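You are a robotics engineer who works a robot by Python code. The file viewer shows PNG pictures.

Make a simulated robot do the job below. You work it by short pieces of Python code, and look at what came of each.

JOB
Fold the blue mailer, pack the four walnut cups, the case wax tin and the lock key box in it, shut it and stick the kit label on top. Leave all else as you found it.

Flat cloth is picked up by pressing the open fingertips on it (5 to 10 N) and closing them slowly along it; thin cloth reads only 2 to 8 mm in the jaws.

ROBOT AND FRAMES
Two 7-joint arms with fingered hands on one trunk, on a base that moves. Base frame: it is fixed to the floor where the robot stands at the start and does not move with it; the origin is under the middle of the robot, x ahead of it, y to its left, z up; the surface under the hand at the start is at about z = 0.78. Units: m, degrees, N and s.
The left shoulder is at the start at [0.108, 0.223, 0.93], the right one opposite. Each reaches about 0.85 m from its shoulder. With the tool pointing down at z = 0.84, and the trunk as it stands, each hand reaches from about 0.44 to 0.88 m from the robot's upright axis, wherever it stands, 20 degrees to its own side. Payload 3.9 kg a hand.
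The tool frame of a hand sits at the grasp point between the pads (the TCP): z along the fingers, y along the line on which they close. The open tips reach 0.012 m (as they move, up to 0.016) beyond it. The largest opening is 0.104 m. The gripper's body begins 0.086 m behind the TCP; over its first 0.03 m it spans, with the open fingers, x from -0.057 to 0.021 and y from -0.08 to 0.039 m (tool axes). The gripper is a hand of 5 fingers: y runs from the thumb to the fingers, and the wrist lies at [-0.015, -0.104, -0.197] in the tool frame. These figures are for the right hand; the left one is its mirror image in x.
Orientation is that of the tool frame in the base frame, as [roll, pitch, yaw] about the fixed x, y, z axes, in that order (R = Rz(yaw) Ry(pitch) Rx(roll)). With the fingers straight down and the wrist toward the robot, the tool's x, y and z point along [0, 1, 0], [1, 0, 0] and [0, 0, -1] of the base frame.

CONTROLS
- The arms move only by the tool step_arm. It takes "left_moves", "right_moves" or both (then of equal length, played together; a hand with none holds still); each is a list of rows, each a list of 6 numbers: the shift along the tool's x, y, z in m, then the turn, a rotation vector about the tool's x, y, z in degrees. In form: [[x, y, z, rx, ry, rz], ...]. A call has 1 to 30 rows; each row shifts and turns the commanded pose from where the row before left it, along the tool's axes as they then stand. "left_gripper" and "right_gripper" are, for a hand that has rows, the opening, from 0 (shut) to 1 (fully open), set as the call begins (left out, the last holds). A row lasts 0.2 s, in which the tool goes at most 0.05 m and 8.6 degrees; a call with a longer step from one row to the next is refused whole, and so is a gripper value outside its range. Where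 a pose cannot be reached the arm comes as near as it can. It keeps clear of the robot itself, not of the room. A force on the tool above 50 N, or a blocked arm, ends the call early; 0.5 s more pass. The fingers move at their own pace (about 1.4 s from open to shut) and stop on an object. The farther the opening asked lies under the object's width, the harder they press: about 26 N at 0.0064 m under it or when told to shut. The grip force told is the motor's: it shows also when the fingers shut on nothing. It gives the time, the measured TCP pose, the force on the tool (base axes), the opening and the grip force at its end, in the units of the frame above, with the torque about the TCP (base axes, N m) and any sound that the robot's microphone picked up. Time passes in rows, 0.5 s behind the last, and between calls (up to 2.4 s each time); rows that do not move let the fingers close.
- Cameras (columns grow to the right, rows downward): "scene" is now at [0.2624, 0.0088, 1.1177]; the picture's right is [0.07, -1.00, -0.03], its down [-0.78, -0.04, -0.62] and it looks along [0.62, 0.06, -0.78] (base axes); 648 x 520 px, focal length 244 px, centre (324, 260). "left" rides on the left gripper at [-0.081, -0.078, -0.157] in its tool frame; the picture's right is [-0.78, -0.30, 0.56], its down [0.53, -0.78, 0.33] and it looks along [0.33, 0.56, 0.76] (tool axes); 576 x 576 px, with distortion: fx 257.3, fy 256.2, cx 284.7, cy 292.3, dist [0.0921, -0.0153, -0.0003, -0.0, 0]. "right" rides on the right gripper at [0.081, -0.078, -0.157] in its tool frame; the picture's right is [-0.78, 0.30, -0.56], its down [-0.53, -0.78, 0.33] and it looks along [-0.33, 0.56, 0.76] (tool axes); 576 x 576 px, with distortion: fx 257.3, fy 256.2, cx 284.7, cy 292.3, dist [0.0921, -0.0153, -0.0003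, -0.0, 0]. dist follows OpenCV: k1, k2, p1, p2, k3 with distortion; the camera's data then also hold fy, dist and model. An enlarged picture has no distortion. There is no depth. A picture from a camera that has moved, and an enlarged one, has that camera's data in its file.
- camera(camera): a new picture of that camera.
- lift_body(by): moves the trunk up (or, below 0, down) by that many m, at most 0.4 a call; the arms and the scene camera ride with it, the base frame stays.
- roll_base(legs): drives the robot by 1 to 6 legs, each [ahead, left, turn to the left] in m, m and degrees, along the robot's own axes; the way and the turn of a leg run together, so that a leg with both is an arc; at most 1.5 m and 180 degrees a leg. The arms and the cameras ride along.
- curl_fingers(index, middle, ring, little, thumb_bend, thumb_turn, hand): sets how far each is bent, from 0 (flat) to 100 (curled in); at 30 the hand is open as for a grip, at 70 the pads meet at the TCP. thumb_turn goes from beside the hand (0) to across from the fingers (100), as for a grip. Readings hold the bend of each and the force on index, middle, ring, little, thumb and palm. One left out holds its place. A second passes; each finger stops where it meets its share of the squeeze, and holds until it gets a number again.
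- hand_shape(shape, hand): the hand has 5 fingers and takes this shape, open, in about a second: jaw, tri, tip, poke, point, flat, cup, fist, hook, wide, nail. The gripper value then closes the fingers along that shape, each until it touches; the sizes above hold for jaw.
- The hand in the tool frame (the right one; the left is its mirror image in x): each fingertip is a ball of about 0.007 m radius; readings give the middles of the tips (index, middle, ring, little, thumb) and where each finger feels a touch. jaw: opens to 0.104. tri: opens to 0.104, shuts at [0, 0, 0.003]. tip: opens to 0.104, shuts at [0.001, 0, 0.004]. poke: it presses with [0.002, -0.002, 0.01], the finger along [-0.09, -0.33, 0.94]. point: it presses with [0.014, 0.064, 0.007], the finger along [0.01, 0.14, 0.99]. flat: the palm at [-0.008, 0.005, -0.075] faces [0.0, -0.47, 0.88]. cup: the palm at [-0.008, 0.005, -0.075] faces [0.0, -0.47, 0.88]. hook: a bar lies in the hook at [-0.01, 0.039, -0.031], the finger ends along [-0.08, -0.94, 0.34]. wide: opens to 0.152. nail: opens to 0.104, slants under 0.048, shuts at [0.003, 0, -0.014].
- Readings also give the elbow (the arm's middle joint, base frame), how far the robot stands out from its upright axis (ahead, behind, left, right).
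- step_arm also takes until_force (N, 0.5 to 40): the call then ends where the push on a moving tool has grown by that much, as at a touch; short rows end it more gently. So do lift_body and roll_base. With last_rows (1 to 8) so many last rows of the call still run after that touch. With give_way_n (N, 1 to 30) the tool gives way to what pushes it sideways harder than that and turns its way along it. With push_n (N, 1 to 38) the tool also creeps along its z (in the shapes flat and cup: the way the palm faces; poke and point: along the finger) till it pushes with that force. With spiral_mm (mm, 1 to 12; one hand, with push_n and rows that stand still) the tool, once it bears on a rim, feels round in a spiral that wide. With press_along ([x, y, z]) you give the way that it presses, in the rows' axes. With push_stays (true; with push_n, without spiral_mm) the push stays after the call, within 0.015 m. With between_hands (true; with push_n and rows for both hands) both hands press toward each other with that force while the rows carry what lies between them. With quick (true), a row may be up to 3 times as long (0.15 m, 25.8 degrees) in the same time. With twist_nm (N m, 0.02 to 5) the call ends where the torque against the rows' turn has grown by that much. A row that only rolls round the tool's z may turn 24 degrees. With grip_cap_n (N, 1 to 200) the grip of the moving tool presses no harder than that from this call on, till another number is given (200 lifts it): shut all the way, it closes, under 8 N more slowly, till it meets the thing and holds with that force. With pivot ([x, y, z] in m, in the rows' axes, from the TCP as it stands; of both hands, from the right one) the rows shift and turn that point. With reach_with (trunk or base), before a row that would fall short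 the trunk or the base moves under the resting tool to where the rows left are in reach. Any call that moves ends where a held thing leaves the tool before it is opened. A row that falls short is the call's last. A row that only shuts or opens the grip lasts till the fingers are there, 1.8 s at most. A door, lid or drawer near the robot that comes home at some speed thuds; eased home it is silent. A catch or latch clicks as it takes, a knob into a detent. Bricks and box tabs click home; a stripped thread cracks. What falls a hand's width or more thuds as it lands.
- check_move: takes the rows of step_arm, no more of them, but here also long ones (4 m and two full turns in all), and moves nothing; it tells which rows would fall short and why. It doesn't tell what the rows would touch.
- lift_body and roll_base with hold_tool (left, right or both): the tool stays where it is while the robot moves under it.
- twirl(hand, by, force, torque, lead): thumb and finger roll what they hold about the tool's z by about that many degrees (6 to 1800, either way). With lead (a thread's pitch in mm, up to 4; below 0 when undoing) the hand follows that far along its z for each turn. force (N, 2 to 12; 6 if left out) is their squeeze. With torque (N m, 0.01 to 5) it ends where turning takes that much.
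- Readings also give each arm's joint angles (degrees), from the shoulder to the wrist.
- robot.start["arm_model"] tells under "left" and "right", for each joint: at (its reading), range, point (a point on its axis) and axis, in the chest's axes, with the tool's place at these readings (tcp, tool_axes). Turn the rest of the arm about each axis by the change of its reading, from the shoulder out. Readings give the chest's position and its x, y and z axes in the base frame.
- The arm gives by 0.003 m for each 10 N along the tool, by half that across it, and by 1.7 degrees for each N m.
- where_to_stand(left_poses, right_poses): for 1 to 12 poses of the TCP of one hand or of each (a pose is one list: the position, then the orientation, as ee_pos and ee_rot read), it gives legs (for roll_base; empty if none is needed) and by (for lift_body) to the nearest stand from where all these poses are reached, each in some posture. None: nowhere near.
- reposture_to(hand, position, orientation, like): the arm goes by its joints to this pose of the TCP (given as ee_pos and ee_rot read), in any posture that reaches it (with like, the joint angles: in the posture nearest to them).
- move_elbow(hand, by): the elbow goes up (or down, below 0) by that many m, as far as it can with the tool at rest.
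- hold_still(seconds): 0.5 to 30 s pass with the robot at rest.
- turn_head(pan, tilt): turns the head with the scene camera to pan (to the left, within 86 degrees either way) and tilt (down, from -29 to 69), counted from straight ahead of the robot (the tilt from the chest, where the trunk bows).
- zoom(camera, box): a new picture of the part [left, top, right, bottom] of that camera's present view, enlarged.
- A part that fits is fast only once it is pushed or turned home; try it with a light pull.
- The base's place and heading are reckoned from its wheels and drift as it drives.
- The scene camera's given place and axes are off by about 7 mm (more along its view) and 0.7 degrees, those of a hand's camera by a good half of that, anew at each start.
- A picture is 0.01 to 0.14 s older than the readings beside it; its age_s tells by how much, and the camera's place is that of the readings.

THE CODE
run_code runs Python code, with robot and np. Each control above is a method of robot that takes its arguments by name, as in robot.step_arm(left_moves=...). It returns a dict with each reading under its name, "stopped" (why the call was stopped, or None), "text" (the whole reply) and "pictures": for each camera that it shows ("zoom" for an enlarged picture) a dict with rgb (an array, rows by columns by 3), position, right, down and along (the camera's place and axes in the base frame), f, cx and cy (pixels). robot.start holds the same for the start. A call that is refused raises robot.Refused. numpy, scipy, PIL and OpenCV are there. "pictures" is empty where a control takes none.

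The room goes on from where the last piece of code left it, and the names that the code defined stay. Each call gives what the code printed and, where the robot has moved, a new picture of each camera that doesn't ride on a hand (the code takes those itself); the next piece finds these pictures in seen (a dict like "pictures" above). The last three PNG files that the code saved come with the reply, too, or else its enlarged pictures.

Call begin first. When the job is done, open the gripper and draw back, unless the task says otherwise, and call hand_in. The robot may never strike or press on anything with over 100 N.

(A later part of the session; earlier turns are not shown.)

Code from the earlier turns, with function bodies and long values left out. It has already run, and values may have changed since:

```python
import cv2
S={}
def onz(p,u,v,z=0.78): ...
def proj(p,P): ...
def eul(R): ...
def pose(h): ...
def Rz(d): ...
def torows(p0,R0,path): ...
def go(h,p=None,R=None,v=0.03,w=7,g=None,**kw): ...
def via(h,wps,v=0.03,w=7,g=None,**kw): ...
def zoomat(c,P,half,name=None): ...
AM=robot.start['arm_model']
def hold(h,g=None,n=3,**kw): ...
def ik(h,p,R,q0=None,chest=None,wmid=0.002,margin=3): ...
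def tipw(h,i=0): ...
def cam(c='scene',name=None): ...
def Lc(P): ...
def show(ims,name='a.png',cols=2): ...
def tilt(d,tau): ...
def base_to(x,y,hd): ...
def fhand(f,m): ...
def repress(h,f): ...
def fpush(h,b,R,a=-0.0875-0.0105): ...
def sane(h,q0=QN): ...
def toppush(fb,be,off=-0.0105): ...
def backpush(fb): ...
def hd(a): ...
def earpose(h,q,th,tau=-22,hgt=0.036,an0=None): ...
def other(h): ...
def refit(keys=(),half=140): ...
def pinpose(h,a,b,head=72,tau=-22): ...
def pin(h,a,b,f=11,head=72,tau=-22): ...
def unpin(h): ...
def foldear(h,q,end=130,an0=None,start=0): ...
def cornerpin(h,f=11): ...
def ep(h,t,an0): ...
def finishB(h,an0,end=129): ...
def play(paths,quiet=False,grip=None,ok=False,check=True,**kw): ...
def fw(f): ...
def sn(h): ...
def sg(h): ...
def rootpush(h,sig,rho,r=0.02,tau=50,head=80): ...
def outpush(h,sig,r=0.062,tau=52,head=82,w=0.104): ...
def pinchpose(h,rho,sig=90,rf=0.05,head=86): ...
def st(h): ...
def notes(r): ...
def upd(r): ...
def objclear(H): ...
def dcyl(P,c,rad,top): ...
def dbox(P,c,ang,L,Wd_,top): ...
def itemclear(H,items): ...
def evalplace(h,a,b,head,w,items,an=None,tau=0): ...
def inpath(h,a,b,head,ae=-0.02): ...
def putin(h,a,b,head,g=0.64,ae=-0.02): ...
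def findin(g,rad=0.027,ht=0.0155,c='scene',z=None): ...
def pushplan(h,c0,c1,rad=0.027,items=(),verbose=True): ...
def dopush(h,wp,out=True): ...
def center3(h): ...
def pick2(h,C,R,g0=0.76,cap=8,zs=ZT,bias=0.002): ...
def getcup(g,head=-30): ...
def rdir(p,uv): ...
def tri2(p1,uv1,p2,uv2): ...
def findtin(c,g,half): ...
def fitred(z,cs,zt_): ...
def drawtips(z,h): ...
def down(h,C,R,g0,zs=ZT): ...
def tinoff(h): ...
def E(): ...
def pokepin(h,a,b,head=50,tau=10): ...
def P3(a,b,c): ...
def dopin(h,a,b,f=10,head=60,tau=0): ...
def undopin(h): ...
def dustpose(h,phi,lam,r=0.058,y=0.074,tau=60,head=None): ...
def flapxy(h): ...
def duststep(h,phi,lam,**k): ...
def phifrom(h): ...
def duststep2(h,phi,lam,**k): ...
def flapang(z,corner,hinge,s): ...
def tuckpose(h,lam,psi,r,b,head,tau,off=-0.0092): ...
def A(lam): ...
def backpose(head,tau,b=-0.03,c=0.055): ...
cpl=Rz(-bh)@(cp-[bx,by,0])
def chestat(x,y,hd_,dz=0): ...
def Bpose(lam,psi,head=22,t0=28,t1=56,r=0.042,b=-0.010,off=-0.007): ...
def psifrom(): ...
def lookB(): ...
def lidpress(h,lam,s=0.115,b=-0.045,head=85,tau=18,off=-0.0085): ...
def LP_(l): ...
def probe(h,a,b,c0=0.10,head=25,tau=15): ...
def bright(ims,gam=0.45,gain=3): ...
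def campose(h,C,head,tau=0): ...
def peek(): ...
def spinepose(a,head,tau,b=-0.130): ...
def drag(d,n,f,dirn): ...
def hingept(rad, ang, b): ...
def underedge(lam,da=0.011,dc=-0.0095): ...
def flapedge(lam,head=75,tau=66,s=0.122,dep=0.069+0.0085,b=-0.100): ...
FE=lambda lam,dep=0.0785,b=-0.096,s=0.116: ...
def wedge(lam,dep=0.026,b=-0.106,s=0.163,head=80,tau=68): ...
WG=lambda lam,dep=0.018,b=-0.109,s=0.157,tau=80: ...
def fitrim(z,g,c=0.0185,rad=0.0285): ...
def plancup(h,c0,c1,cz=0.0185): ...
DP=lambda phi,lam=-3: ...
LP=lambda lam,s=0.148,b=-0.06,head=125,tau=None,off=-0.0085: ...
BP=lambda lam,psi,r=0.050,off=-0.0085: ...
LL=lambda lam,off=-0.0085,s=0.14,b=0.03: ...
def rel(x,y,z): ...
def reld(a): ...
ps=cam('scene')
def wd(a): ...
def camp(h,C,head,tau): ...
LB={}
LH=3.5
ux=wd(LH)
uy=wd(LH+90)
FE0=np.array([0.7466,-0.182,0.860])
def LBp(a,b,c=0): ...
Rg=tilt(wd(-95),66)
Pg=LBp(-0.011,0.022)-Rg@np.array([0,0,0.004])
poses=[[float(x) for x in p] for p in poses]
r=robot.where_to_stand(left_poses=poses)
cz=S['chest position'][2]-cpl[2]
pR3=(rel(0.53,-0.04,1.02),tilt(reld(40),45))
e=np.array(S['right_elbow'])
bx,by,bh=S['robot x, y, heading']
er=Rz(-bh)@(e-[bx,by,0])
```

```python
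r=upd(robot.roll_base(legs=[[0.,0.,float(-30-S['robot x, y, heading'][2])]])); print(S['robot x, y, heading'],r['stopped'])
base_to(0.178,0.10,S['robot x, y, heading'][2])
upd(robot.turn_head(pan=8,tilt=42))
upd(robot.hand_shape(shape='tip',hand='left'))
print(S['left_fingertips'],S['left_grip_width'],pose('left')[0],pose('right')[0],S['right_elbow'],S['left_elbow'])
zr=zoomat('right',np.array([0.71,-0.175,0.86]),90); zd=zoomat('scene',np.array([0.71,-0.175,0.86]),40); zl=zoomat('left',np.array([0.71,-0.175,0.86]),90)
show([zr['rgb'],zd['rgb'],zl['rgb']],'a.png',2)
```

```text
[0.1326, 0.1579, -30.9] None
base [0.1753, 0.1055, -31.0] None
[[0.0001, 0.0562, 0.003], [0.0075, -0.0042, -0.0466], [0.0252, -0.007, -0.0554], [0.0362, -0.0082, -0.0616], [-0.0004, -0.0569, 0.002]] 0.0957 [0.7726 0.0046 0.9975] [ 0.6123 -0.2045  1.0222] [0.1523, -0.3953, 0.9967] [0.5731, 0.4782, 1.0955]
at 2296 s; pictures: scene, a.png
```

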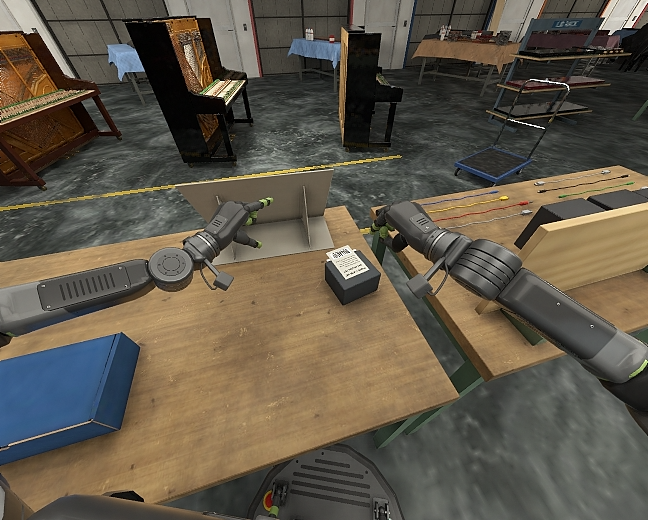

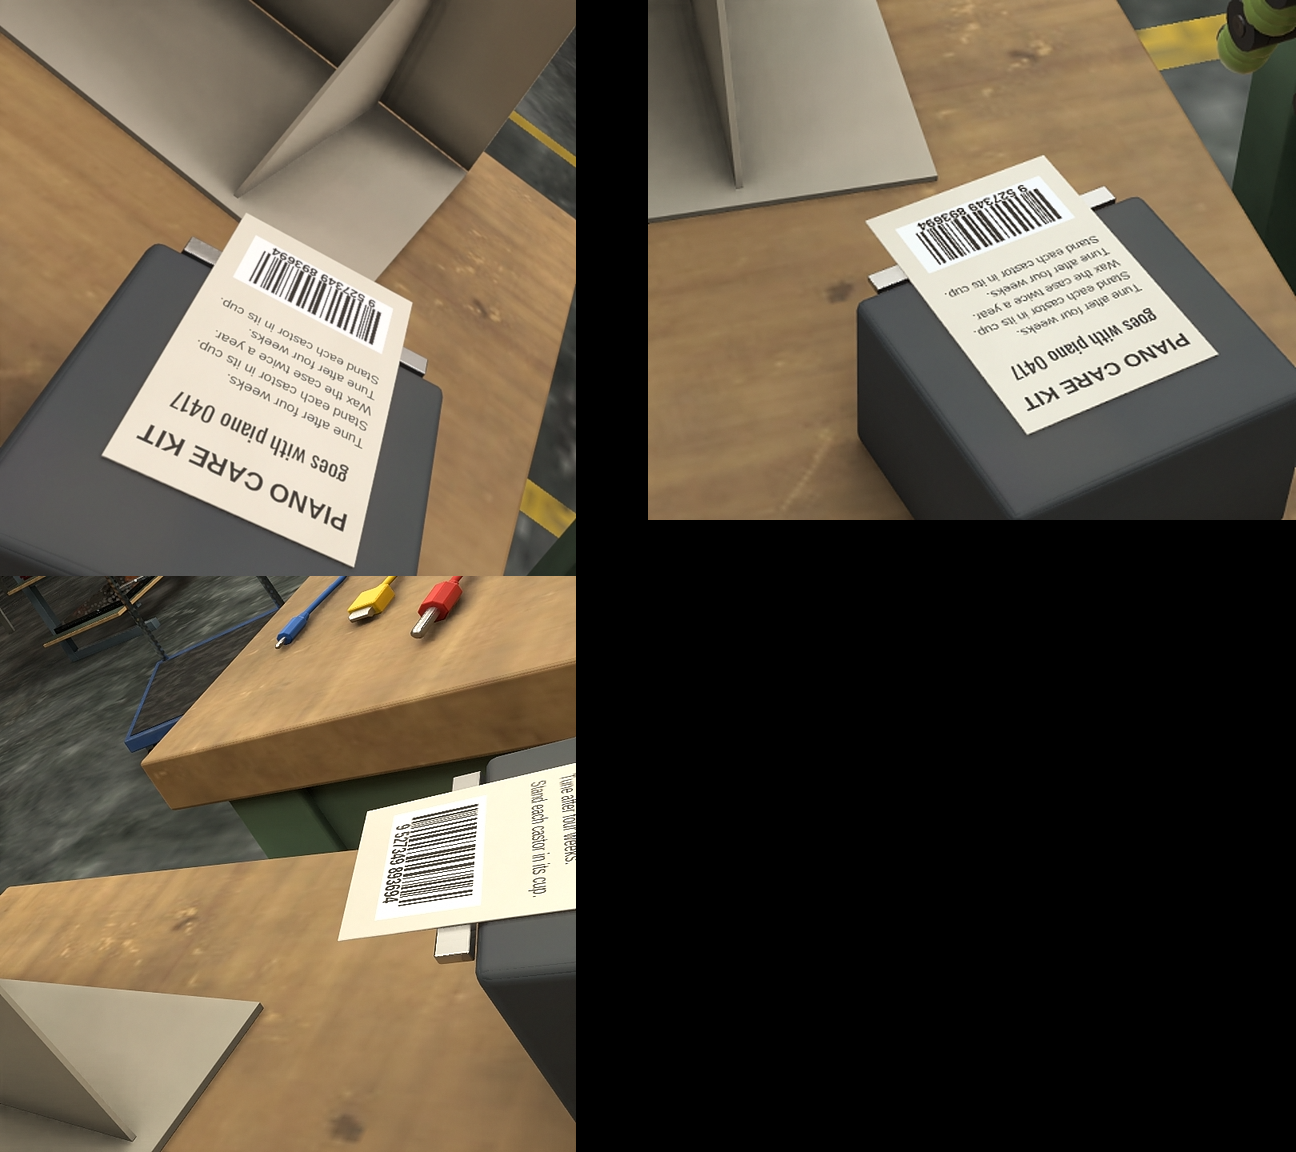

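```python
obs={'farL':((246,213),(866-648,220),(338,941-576)),'farR':((412,302),(1045-648,155),(367,810-576)),'nearL':((102,454),(1028-648,434),None),'nearR':((355,567),(1218-648,353),None),
 'barL far':((191,237),(868-648,276),(434,958-576)),'barR far':((427,358),(1105-648,186),(454,775-576))}
for k,(a_,b_,c_) in obs.items():
    P_,e=tri2(zr,a_,zd,b_); LB[k]=P_; s=f'{k} RS {np.round(P_,4)} {e:.4f}'
    if c_: P2,e2=tri2(zr,a_,zl,c_); s+=f' RL {np.round(P2,4)} {e2:.4f}'
    print(s)
for g in (0.4,0.2,0.0):
    hold('left',g,6,grip_cap_n=6); print(g,S['left_grip_width'],S['left_fingertips'][0],S['left_fingertips'][4],S['left_finger forces'],S['left_bend'])
za=zoomat('scene',pose('left')[0],22); zb=zoomat('left',pose('left')[0],70)
show([za['rgb'],zb['rgb']],'a.png',2)
```

```text
farL RS [ 0.7461 -0.149   0.8552] 0.0038 RL [ 0.7433 -0.1482  0.8562] 0.0015
farR RS [ 0.7524 -0.2249  0.8542] 0.0036 RL [ 0.7477 -0.2229  0.8571] 0.0022
nearL RS [ 0.63   -0.1562  0.859 ] 0.0036
nearR RS [ 0.6396 -0.2335  0.8537] 0.0040
barL far RS [ 0.7201 -0.1385  0.8549] 0.0039 RL [ 0.7184 -0.1378  0.8551] 0.0017
barR far RS [ 0.7294 -0.2381  0.8531] 0.0035 RL [ 0.7239 -0.2356  0.8569] 0.0020
0.4 0.0405 [-0.0007, 0.0275, 0.0047] [-0.0003, -0.0292, 0.0029] [0.0, 0.1, 0.0, 0.1, 0.1, 0.1] [53.0, 93.0, 95.0, 96.0, 54.0, 100.0]
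0.2 0.0198 [0.0002, 0.0166, 0.0035] [0.0, -0.0184, 0.0032] [0.0, 0.0, 0.1, 0.0, 0.0, 0.1] [62.0, 93.0, 95.0, 96.0, 62.0, 100.0]
0.0 0.0001 [-0.0024, 0.0051, 0.0039] [0.0008, -0.0049, 0.0034] [0.0, 0.0, 0.0, 0.0, 0.0, 0.0] [69.0, 100.0, 100.0, 100.0, 70.0, 100.0]
at 2305 s; pictures: scene, a.png
```

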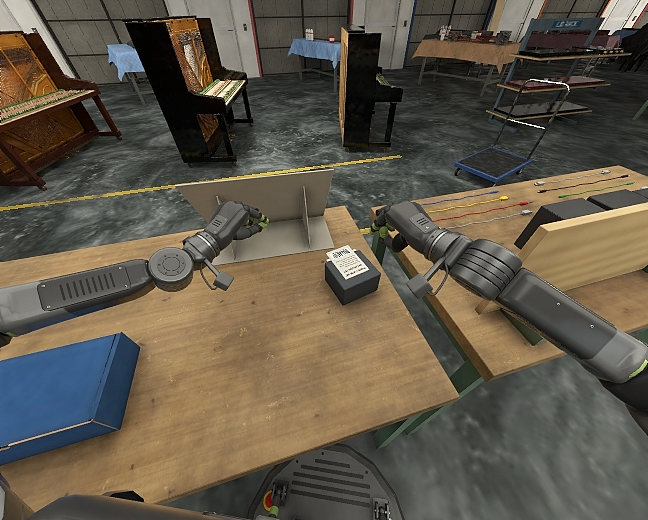

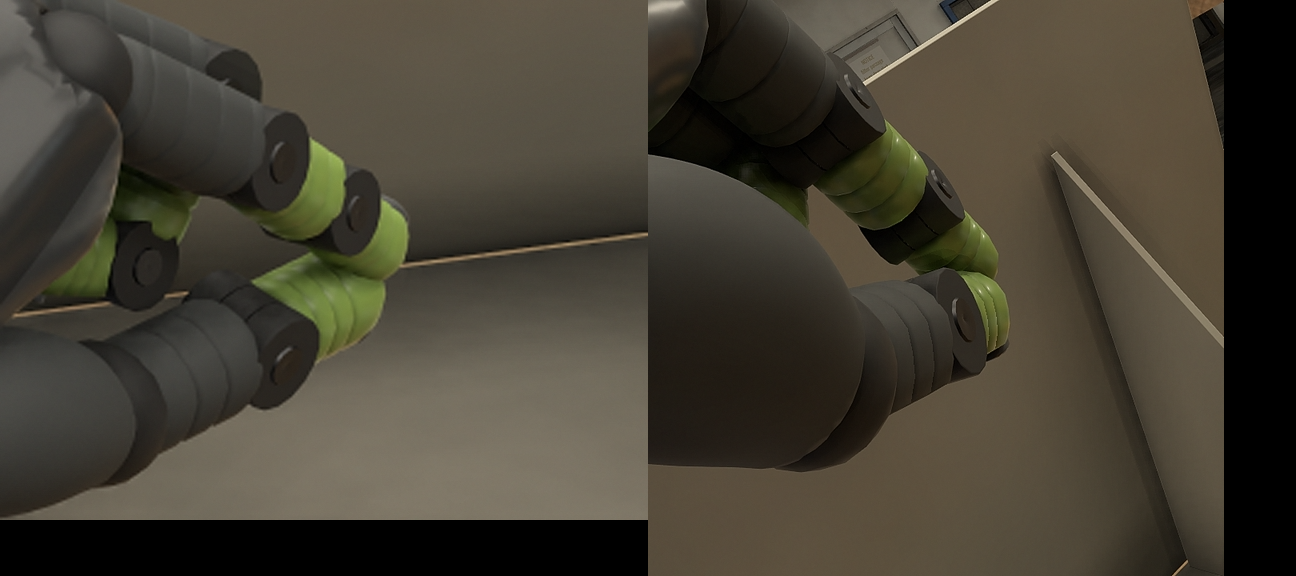

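```python
h='left'
LH=4.0; ux=wd(LH); uy=wd(LH+90); FL=np.array([0.7445,-0.1485,0.856])
def LBp(a,b,c=0): return FL+ux*a+uy*b+np.array([0,0,c])
dg=wd(-100); Rg=tilt(dg,66); Pg=LBp(-0.012,-0.014)-Rg@np.array([0,0,0.0035])
hold(h,0.28,4)
wp=[(Pg-dg*0.075+[0,0,0.06],Rg),(Pg-dg*0.045+[0,0,0.012],Rg)]
print(robot.check_move(left_moves=torows(*pose(h),wp+[(Pg,Rg),(Pg+ux*0.04+[0,0,0.03],Rg)]))['text'][:200])
via(h,wp,v=0.02,quiet=True,until_force=5); print(S['left_elbow'],S['left_joint angles'],pose(h)[0])
go(h,Pg-dg*0.04+[0,0,0.001],Rg,v=0.005,quiet=True,until_force=4)
zr=zoomat('right',LBp(-0.01,0.01),50); zd=zoomat('scene',LBp(-0.01,0.02),22); zl=zoomat('left',LBp(-0.015,0.0),70); ps=cam('scene')
show([zr['rgb'],zd['rgb'],zl['rgb'],ps['rgb']],'a.png',2)
```

```text
every row is in reach
left fingertips at the last pose, as now bent (base frame): [[0.771, -0.17, 0.907], [0.79, -0.116, 0.904], [0.808, -0.11, 0.904], [0.82, -0.105, 0.906], [0.775, -0.152, 0.867]]
[0.6232, 0.2915, 1.0186] [69.9, 33.7, -102.4, 52.7, 35.8, 64.3, 43.9] [ 0.7421 -0.1178  0.8696]
at 2315 s; pictures: scene, a.png
```

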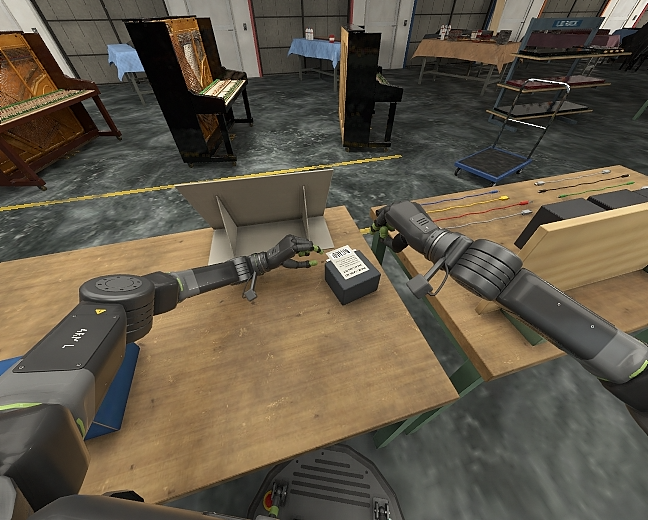

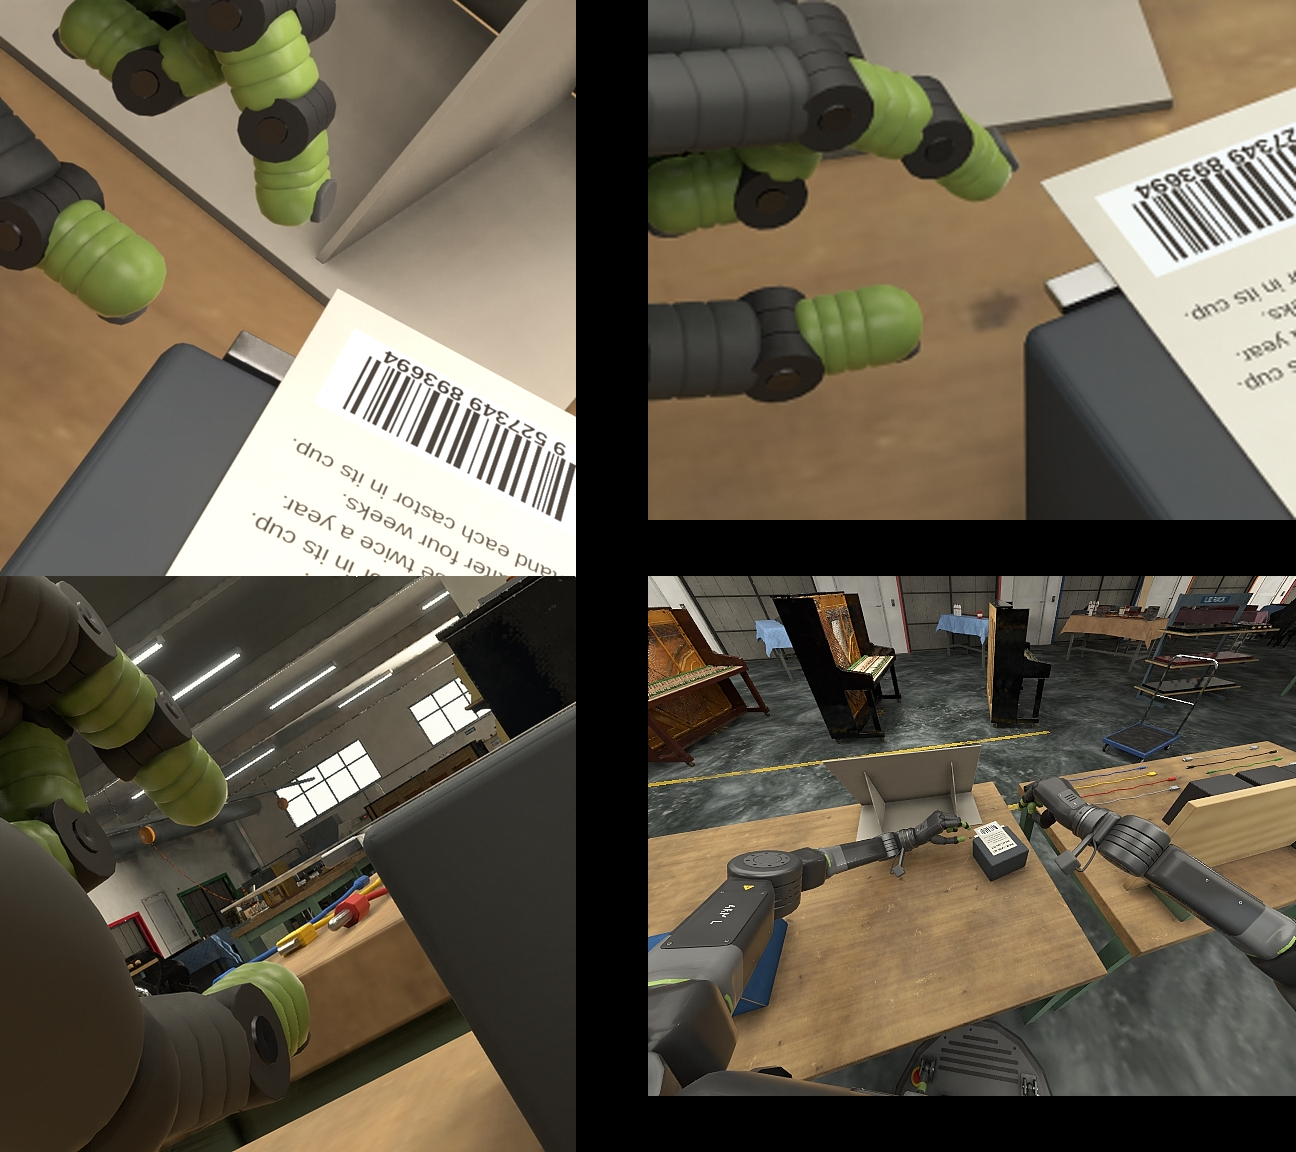

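```python
o={'idx':((291,192),(977-648,170)),'thumb':((122,272),(886-648,321)),'farL':((337,289),(1041-648,182)),'bar':((242,330),(1046-648,284))}
T={}
for k,(a_,b_) in o.items():
    T[k],e=tri2(zr,a_,zd,b_); print(k,np.round(T[k],4),round(e,4))
print('kin',np.round(tipw('left',0),4),np.round(tipw('left',4),4))
off=(tipw('left',0)+tipw('left',4))/2-(T['idx']+T['thumb'])/2; print(off, T['farL']+off, T['bar']+off)
im=np.ascontiguousarray(zl['rgb'].copy())
for P_,col in ((FL,(255,0,0)),(LBp(-0.0255,0.011),(255,255,0)),(LBp(0,-0.075),(255,0,0)),(tipw('left',0),(0,255,255)),(tipw('left',4),(0,255,255))):
    u,v=proj(zl,np.array([P_]))[0]; cv2.circle(im,(int(u),int(v)),4,col,1)
im2=np.ascontiguousarray(zr['rgb'].copy())
for P_,col in ((FL,(255,0,0)),(LBp(-0.0255,0.011),(255,255,0)),(LBp(-0.012,-0.014),(255,0,255)),(tipw('left',0),(0,255,255)),(tipw('left',4),(0,255,255))):
    u,v=proj(zr,np.array([P_]))[0]; cv2.circle(im2,(int(u),int(v)),4,col,2)
show([im,im2],'a.png',2)
```

```text
idx [ 0.7343 -0.1305  0.8769] 0.0023
thumb [ 0.7367 -0.1114  0.8397] 0.0033
farL [ 0.748  -0.1498  0.8534] 0.0028
bar [ 0.7215 -0.1394  0.8536] 0.0026
kin [ 0.737  -0.13    0.8794] [ 0.7411 -0.1123  0.8398]
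[ 0.00356335 -0.000163    0.00128914] [ 0.75159211 -0.14996743  0.85471848] [ 0.72504738 -0.13952747  0.85493145]
at 2315 s; pictures: a.png
```

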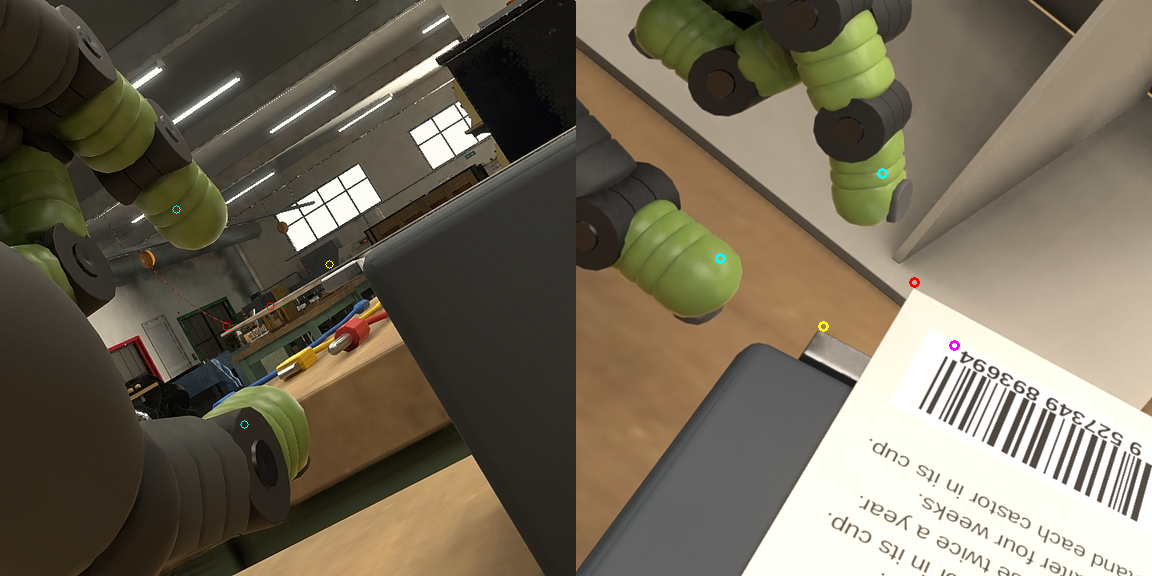

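```python
FL=np.array([0.7485,-0.150,0.8548]); Pg=LBp(-0.012,-0.014)-Rg@np.array([0,0,0.0035])
go(h,Pg-dg*0.035,Rg,v=0.004,quiet=True)
go(h,Pg,Rg,v=0.005,quiet=True,until_force=3,ok=True); print(pose(h)[0]-Pg,S['left_finger forces'])
hold(h,0.14,4); print(S['left_grip_width'],S['left_finger forces'],tipw(h,0),tipw(h,4))
zr=zoomat('right',LBp(-0.01,-0.005),45); zd=zoomat('scene',LBp(-0.01,0.0),22); zl=zoomat('left',LBp(-0.015,-0.01),55)
show([zr['rgb'],zd['rgb'],zl['rgb']],'a.png',2)
```

```text
[ 1.63895371e-03  1.35414112e-03 -2.35782508e-05] [0.0, 0.1, 0.1, 0.0, 0.0, 0.0]
0.0126 [0.0, 0.0, 0.1, 0.0, 0.0, 0.0] [ 0.73836395 -0.16905373  0.8670617 ] [ 0.74074991 -0.15687891  0.84116921]
at 2320 s; pictures: scene, a.png
```

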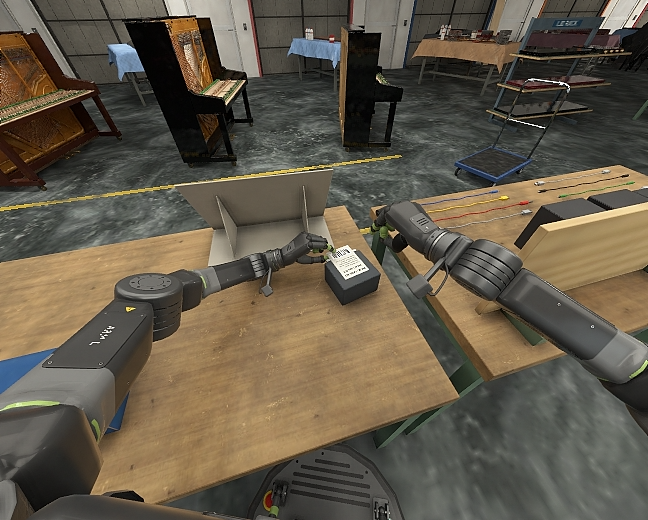

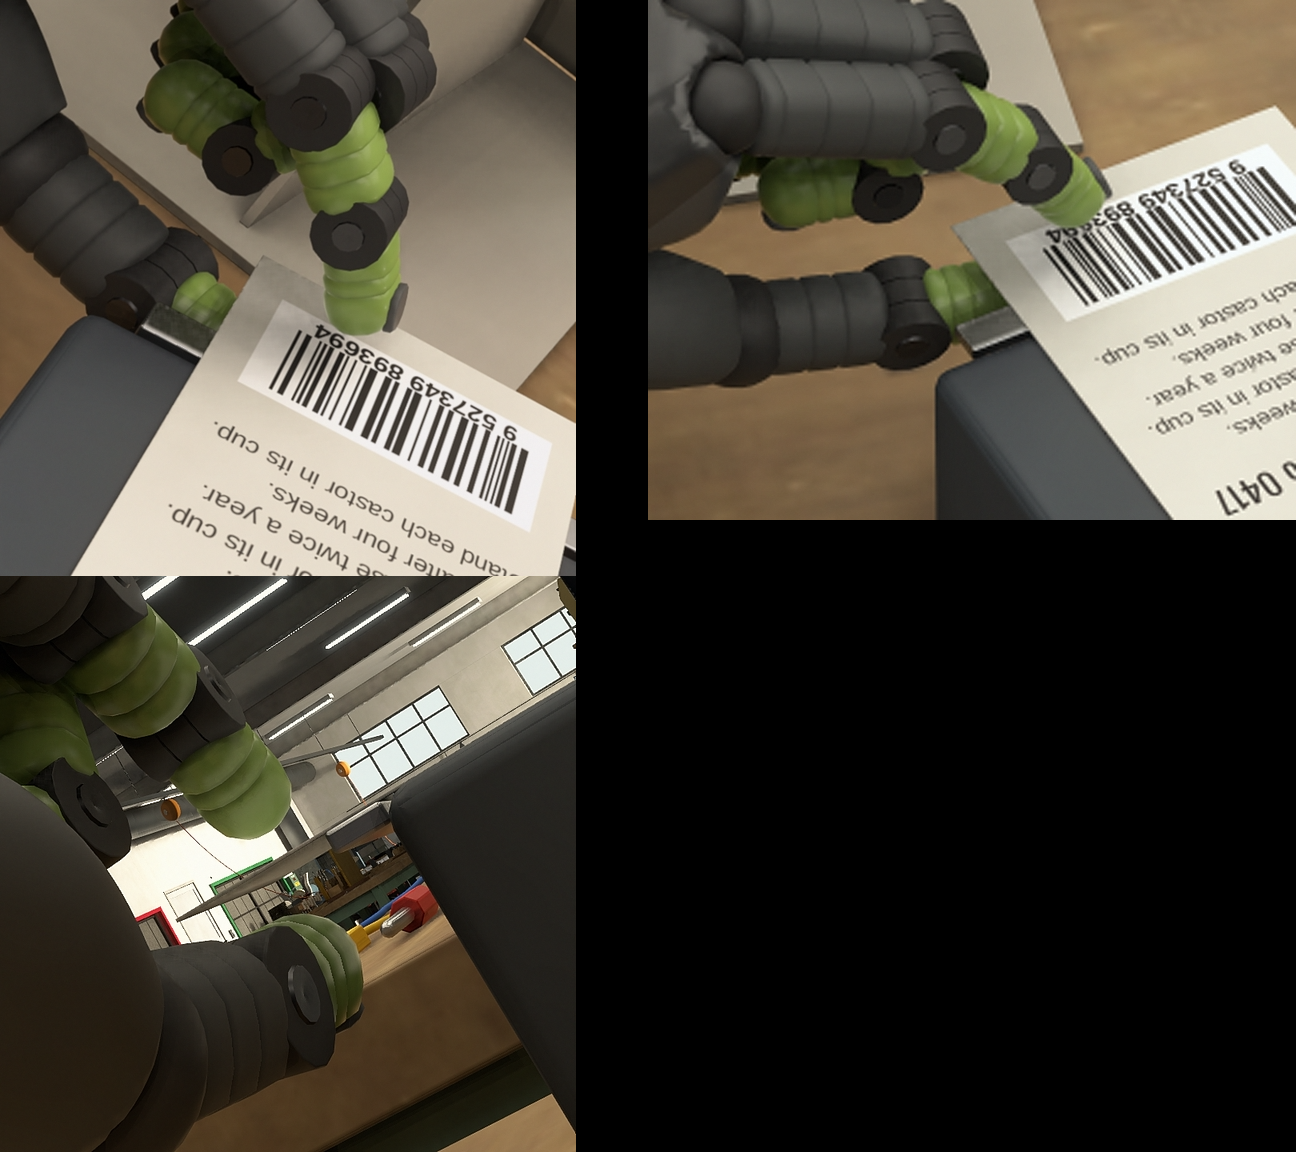

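```python
p,R=pose(h); go(h,p-ux*0.0022+dg*0.001,R,v=0.002,quiet=True)
hold(h,0.0,8,grip_cap_n=8); print(S['left_grip_width'],S['left_finger forces'],S['left_wrist_force'],S['left_fingertips'][0],S['left_fingertips'][4],S.get('left_touch'),tipw(h,0),tipw(h,4))
zr=zoomat('right',LBp(-0.03,-0.02),70); zd=zoomat('scene',LBp(-0.03,-0.02),34); zl=zoomat('left',LBp(-0.015,-0.01),55)
show([zr['rgb'],zd['rgb'],zl['rgb']],'a.png',2)
```

```text
0.0016 [7.6, 0.0, 0.0, 0.0, 6.6, 0.0] [0.5, -0.4, 0.7] [-0.0006, 0.0072, 0.0041] [-0.0007, -0.0052, 0.0016] [[-0.0018, 0.0035, 0.0047], None, None, None, [-0.0005, -0.0014, -0.0045]] [ 0.73590232 -0.16955776  0.8623067 ] [ 0.73715461 -0.16233802  0.85199519]
at 2323 s; pictures: scene, a.png
```

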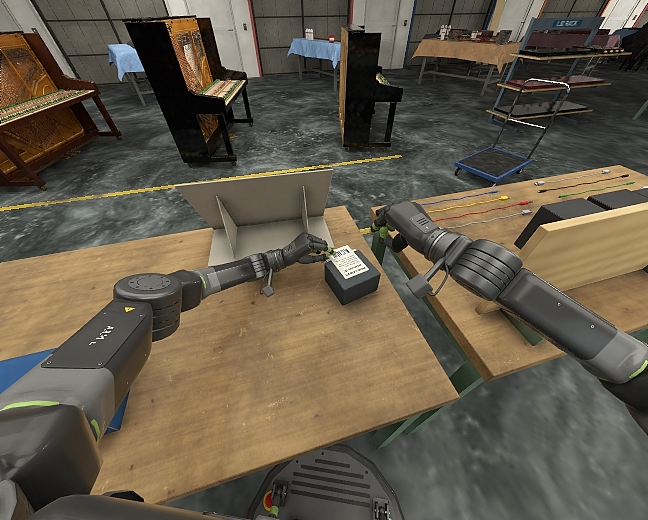

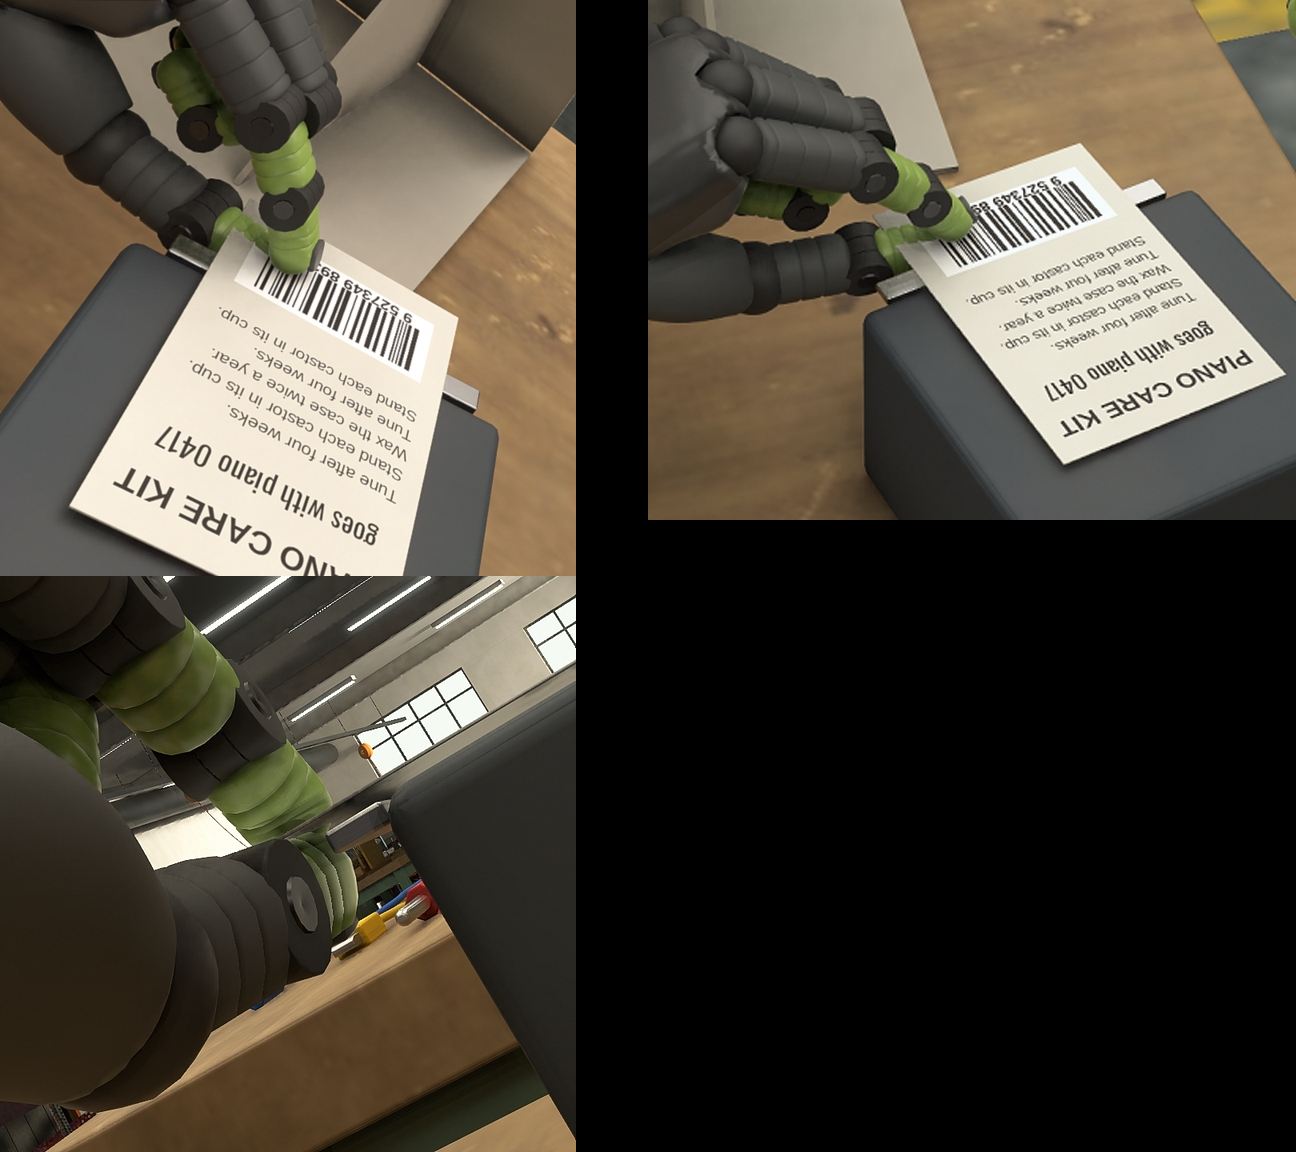

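```python
p,R=pose(h)
r=go(h,p+ux*0.010+[0,0,0.004],R,v=0.002,until_force=5,ok=True); print(S['left_grip_width'],S['left_finger forces'],S['left_wrist_force'])
zr=zoomat('right',LBp(-0.03,-0.02),80); zd=zoomat('scene',LBp(-0.03,-0.02),38); zl=zoomat('left',LBp(-0.03,-0.01),110)
show([zr['rgb'],zd['rgb'],zl['rgb']],'a.png',2)
```

```text
left t=2324.7 pos=[0.7449, -0.1612, 0.8595] err=[-2.8  1.2 -1.9]mm 0.6deg F=[-0.8, 0.5, 0.3] w=0.0016 ff=[6.7, 0.0, 0.0, 0.0, 6.1, 0.1] touch=[[-0.0024, 0.0026, 0.0054], None, None, None, [-0.0004, -0.0011, -0.002]]
0.0016 [6.7, 0.0, 0.0, 0.0, 6.1, 0.1] [-0.8, 0.5, 0.3]
at 2325 s; pictures: scene, a.png
```

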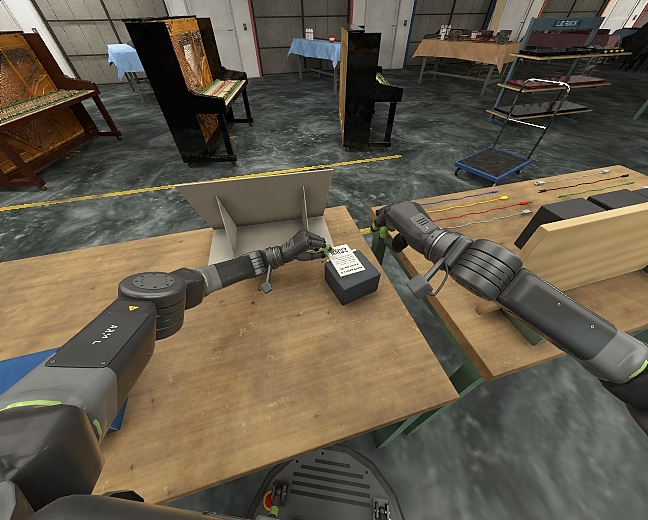

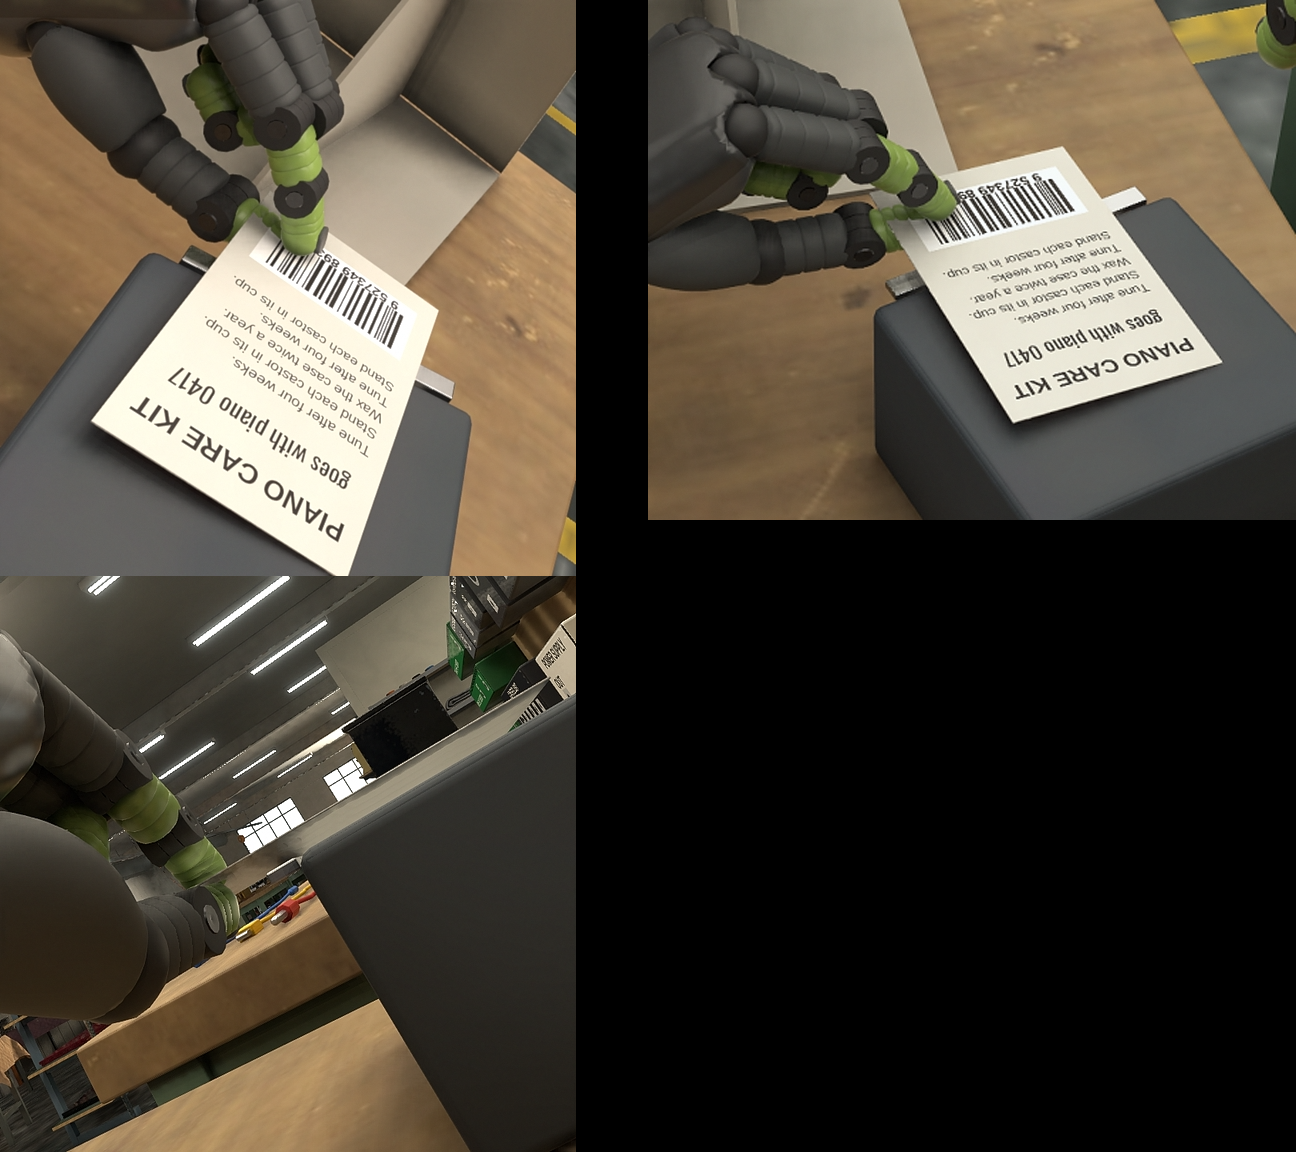

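```python
p,R=pose(h)
r=go(h,p+ux*0.014+[0,0,0.014],R,v=0.003,until_force=5,ok=True,quiet=True); print(S['left_grip_width'],S['left_finger forces'],S['left_wrist_force'])
zr=zoomat('right',LBp(-0.03,-0.02),80)
p,R=pose(h)
r=go(h,p+ux*0.006+[0,0,0.03],R,v=0.005,until_force=5,ok=True,quiet=True); print(S['left_grip_width'],S['left_finger forces'],S['left_wrist_force'],r['stopped'])
zr2=zoomat('right',LBp(-0.02,-0.02,0.03),100); zd=zoomat('scene',LBp(-0.02,-0.02,0.03),42); zl=zoomat('left',LBp(-0.02,-0.02,0.04),120)
show([zr['rgb'],zd['rgb'],zl['rgb'],zr2['rgb']],'a.png',2)
```

```text
0.0016 [5.9, 0.0, 0.0, 0.1, 5.8, 0.1] [-0.1, -1.1, 0.9]
0.0016 [5.7, 0.0, 0.0, 0.1, 5.9, 0.1] [-0.5, 0.1, 0.7] None
at 2328 s; pictures: scene, a.png
```

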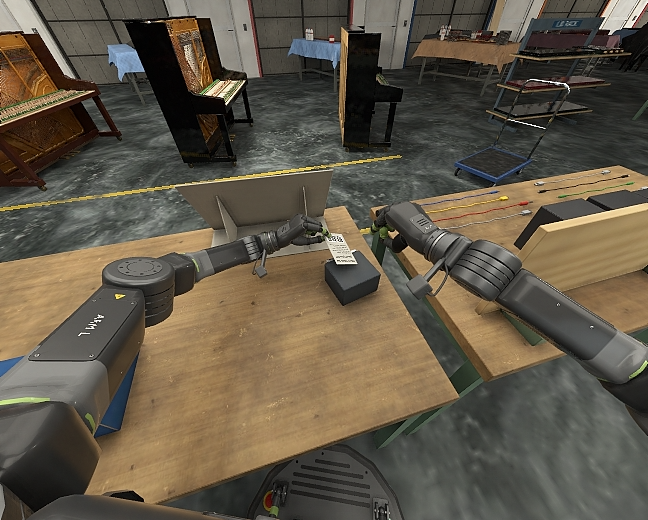

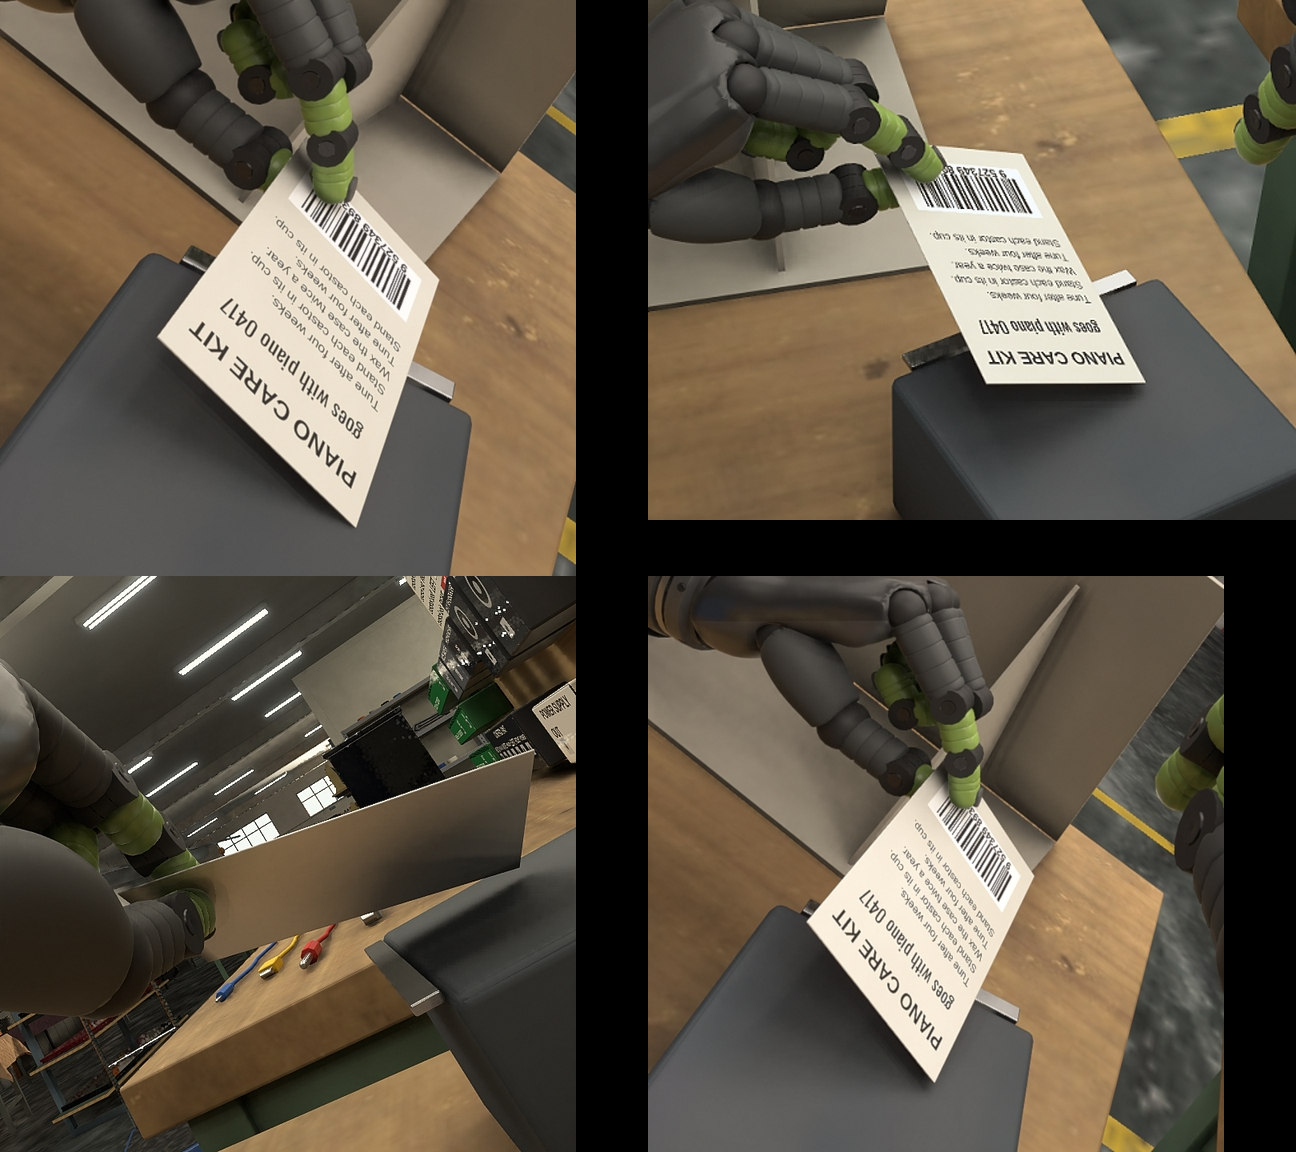

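```python
p,R=pose(h)
r=go(h,p+[-0.005,0.005,0.03],R,v=0.005,ok=True,quiet=True); print(S['left_grip_width'],S['left_finger forces'],S['left_fingertips'][0],S['left_fingertips'][4],r['stopped'])
C_=pose(h)[0]+np.array([-0.045,-0.02,-0.015])
zr2=zoomat('right',C_,100); zd=zoomat('scene',C_,38); zl=zoomat('left',C_,120)
show([zr2['rgb'],zd['rgb'],zl['rgb']],'a.png',2)
```

```text
0.0016 [5.8, 0.0, 0.0, 0.1, 5.8, 0.0] [-0.002, 0.0061, 0.0031] [0.0001, -0.0038, 0.0027] None
at 2330 s; pictures: scene, a.png
```

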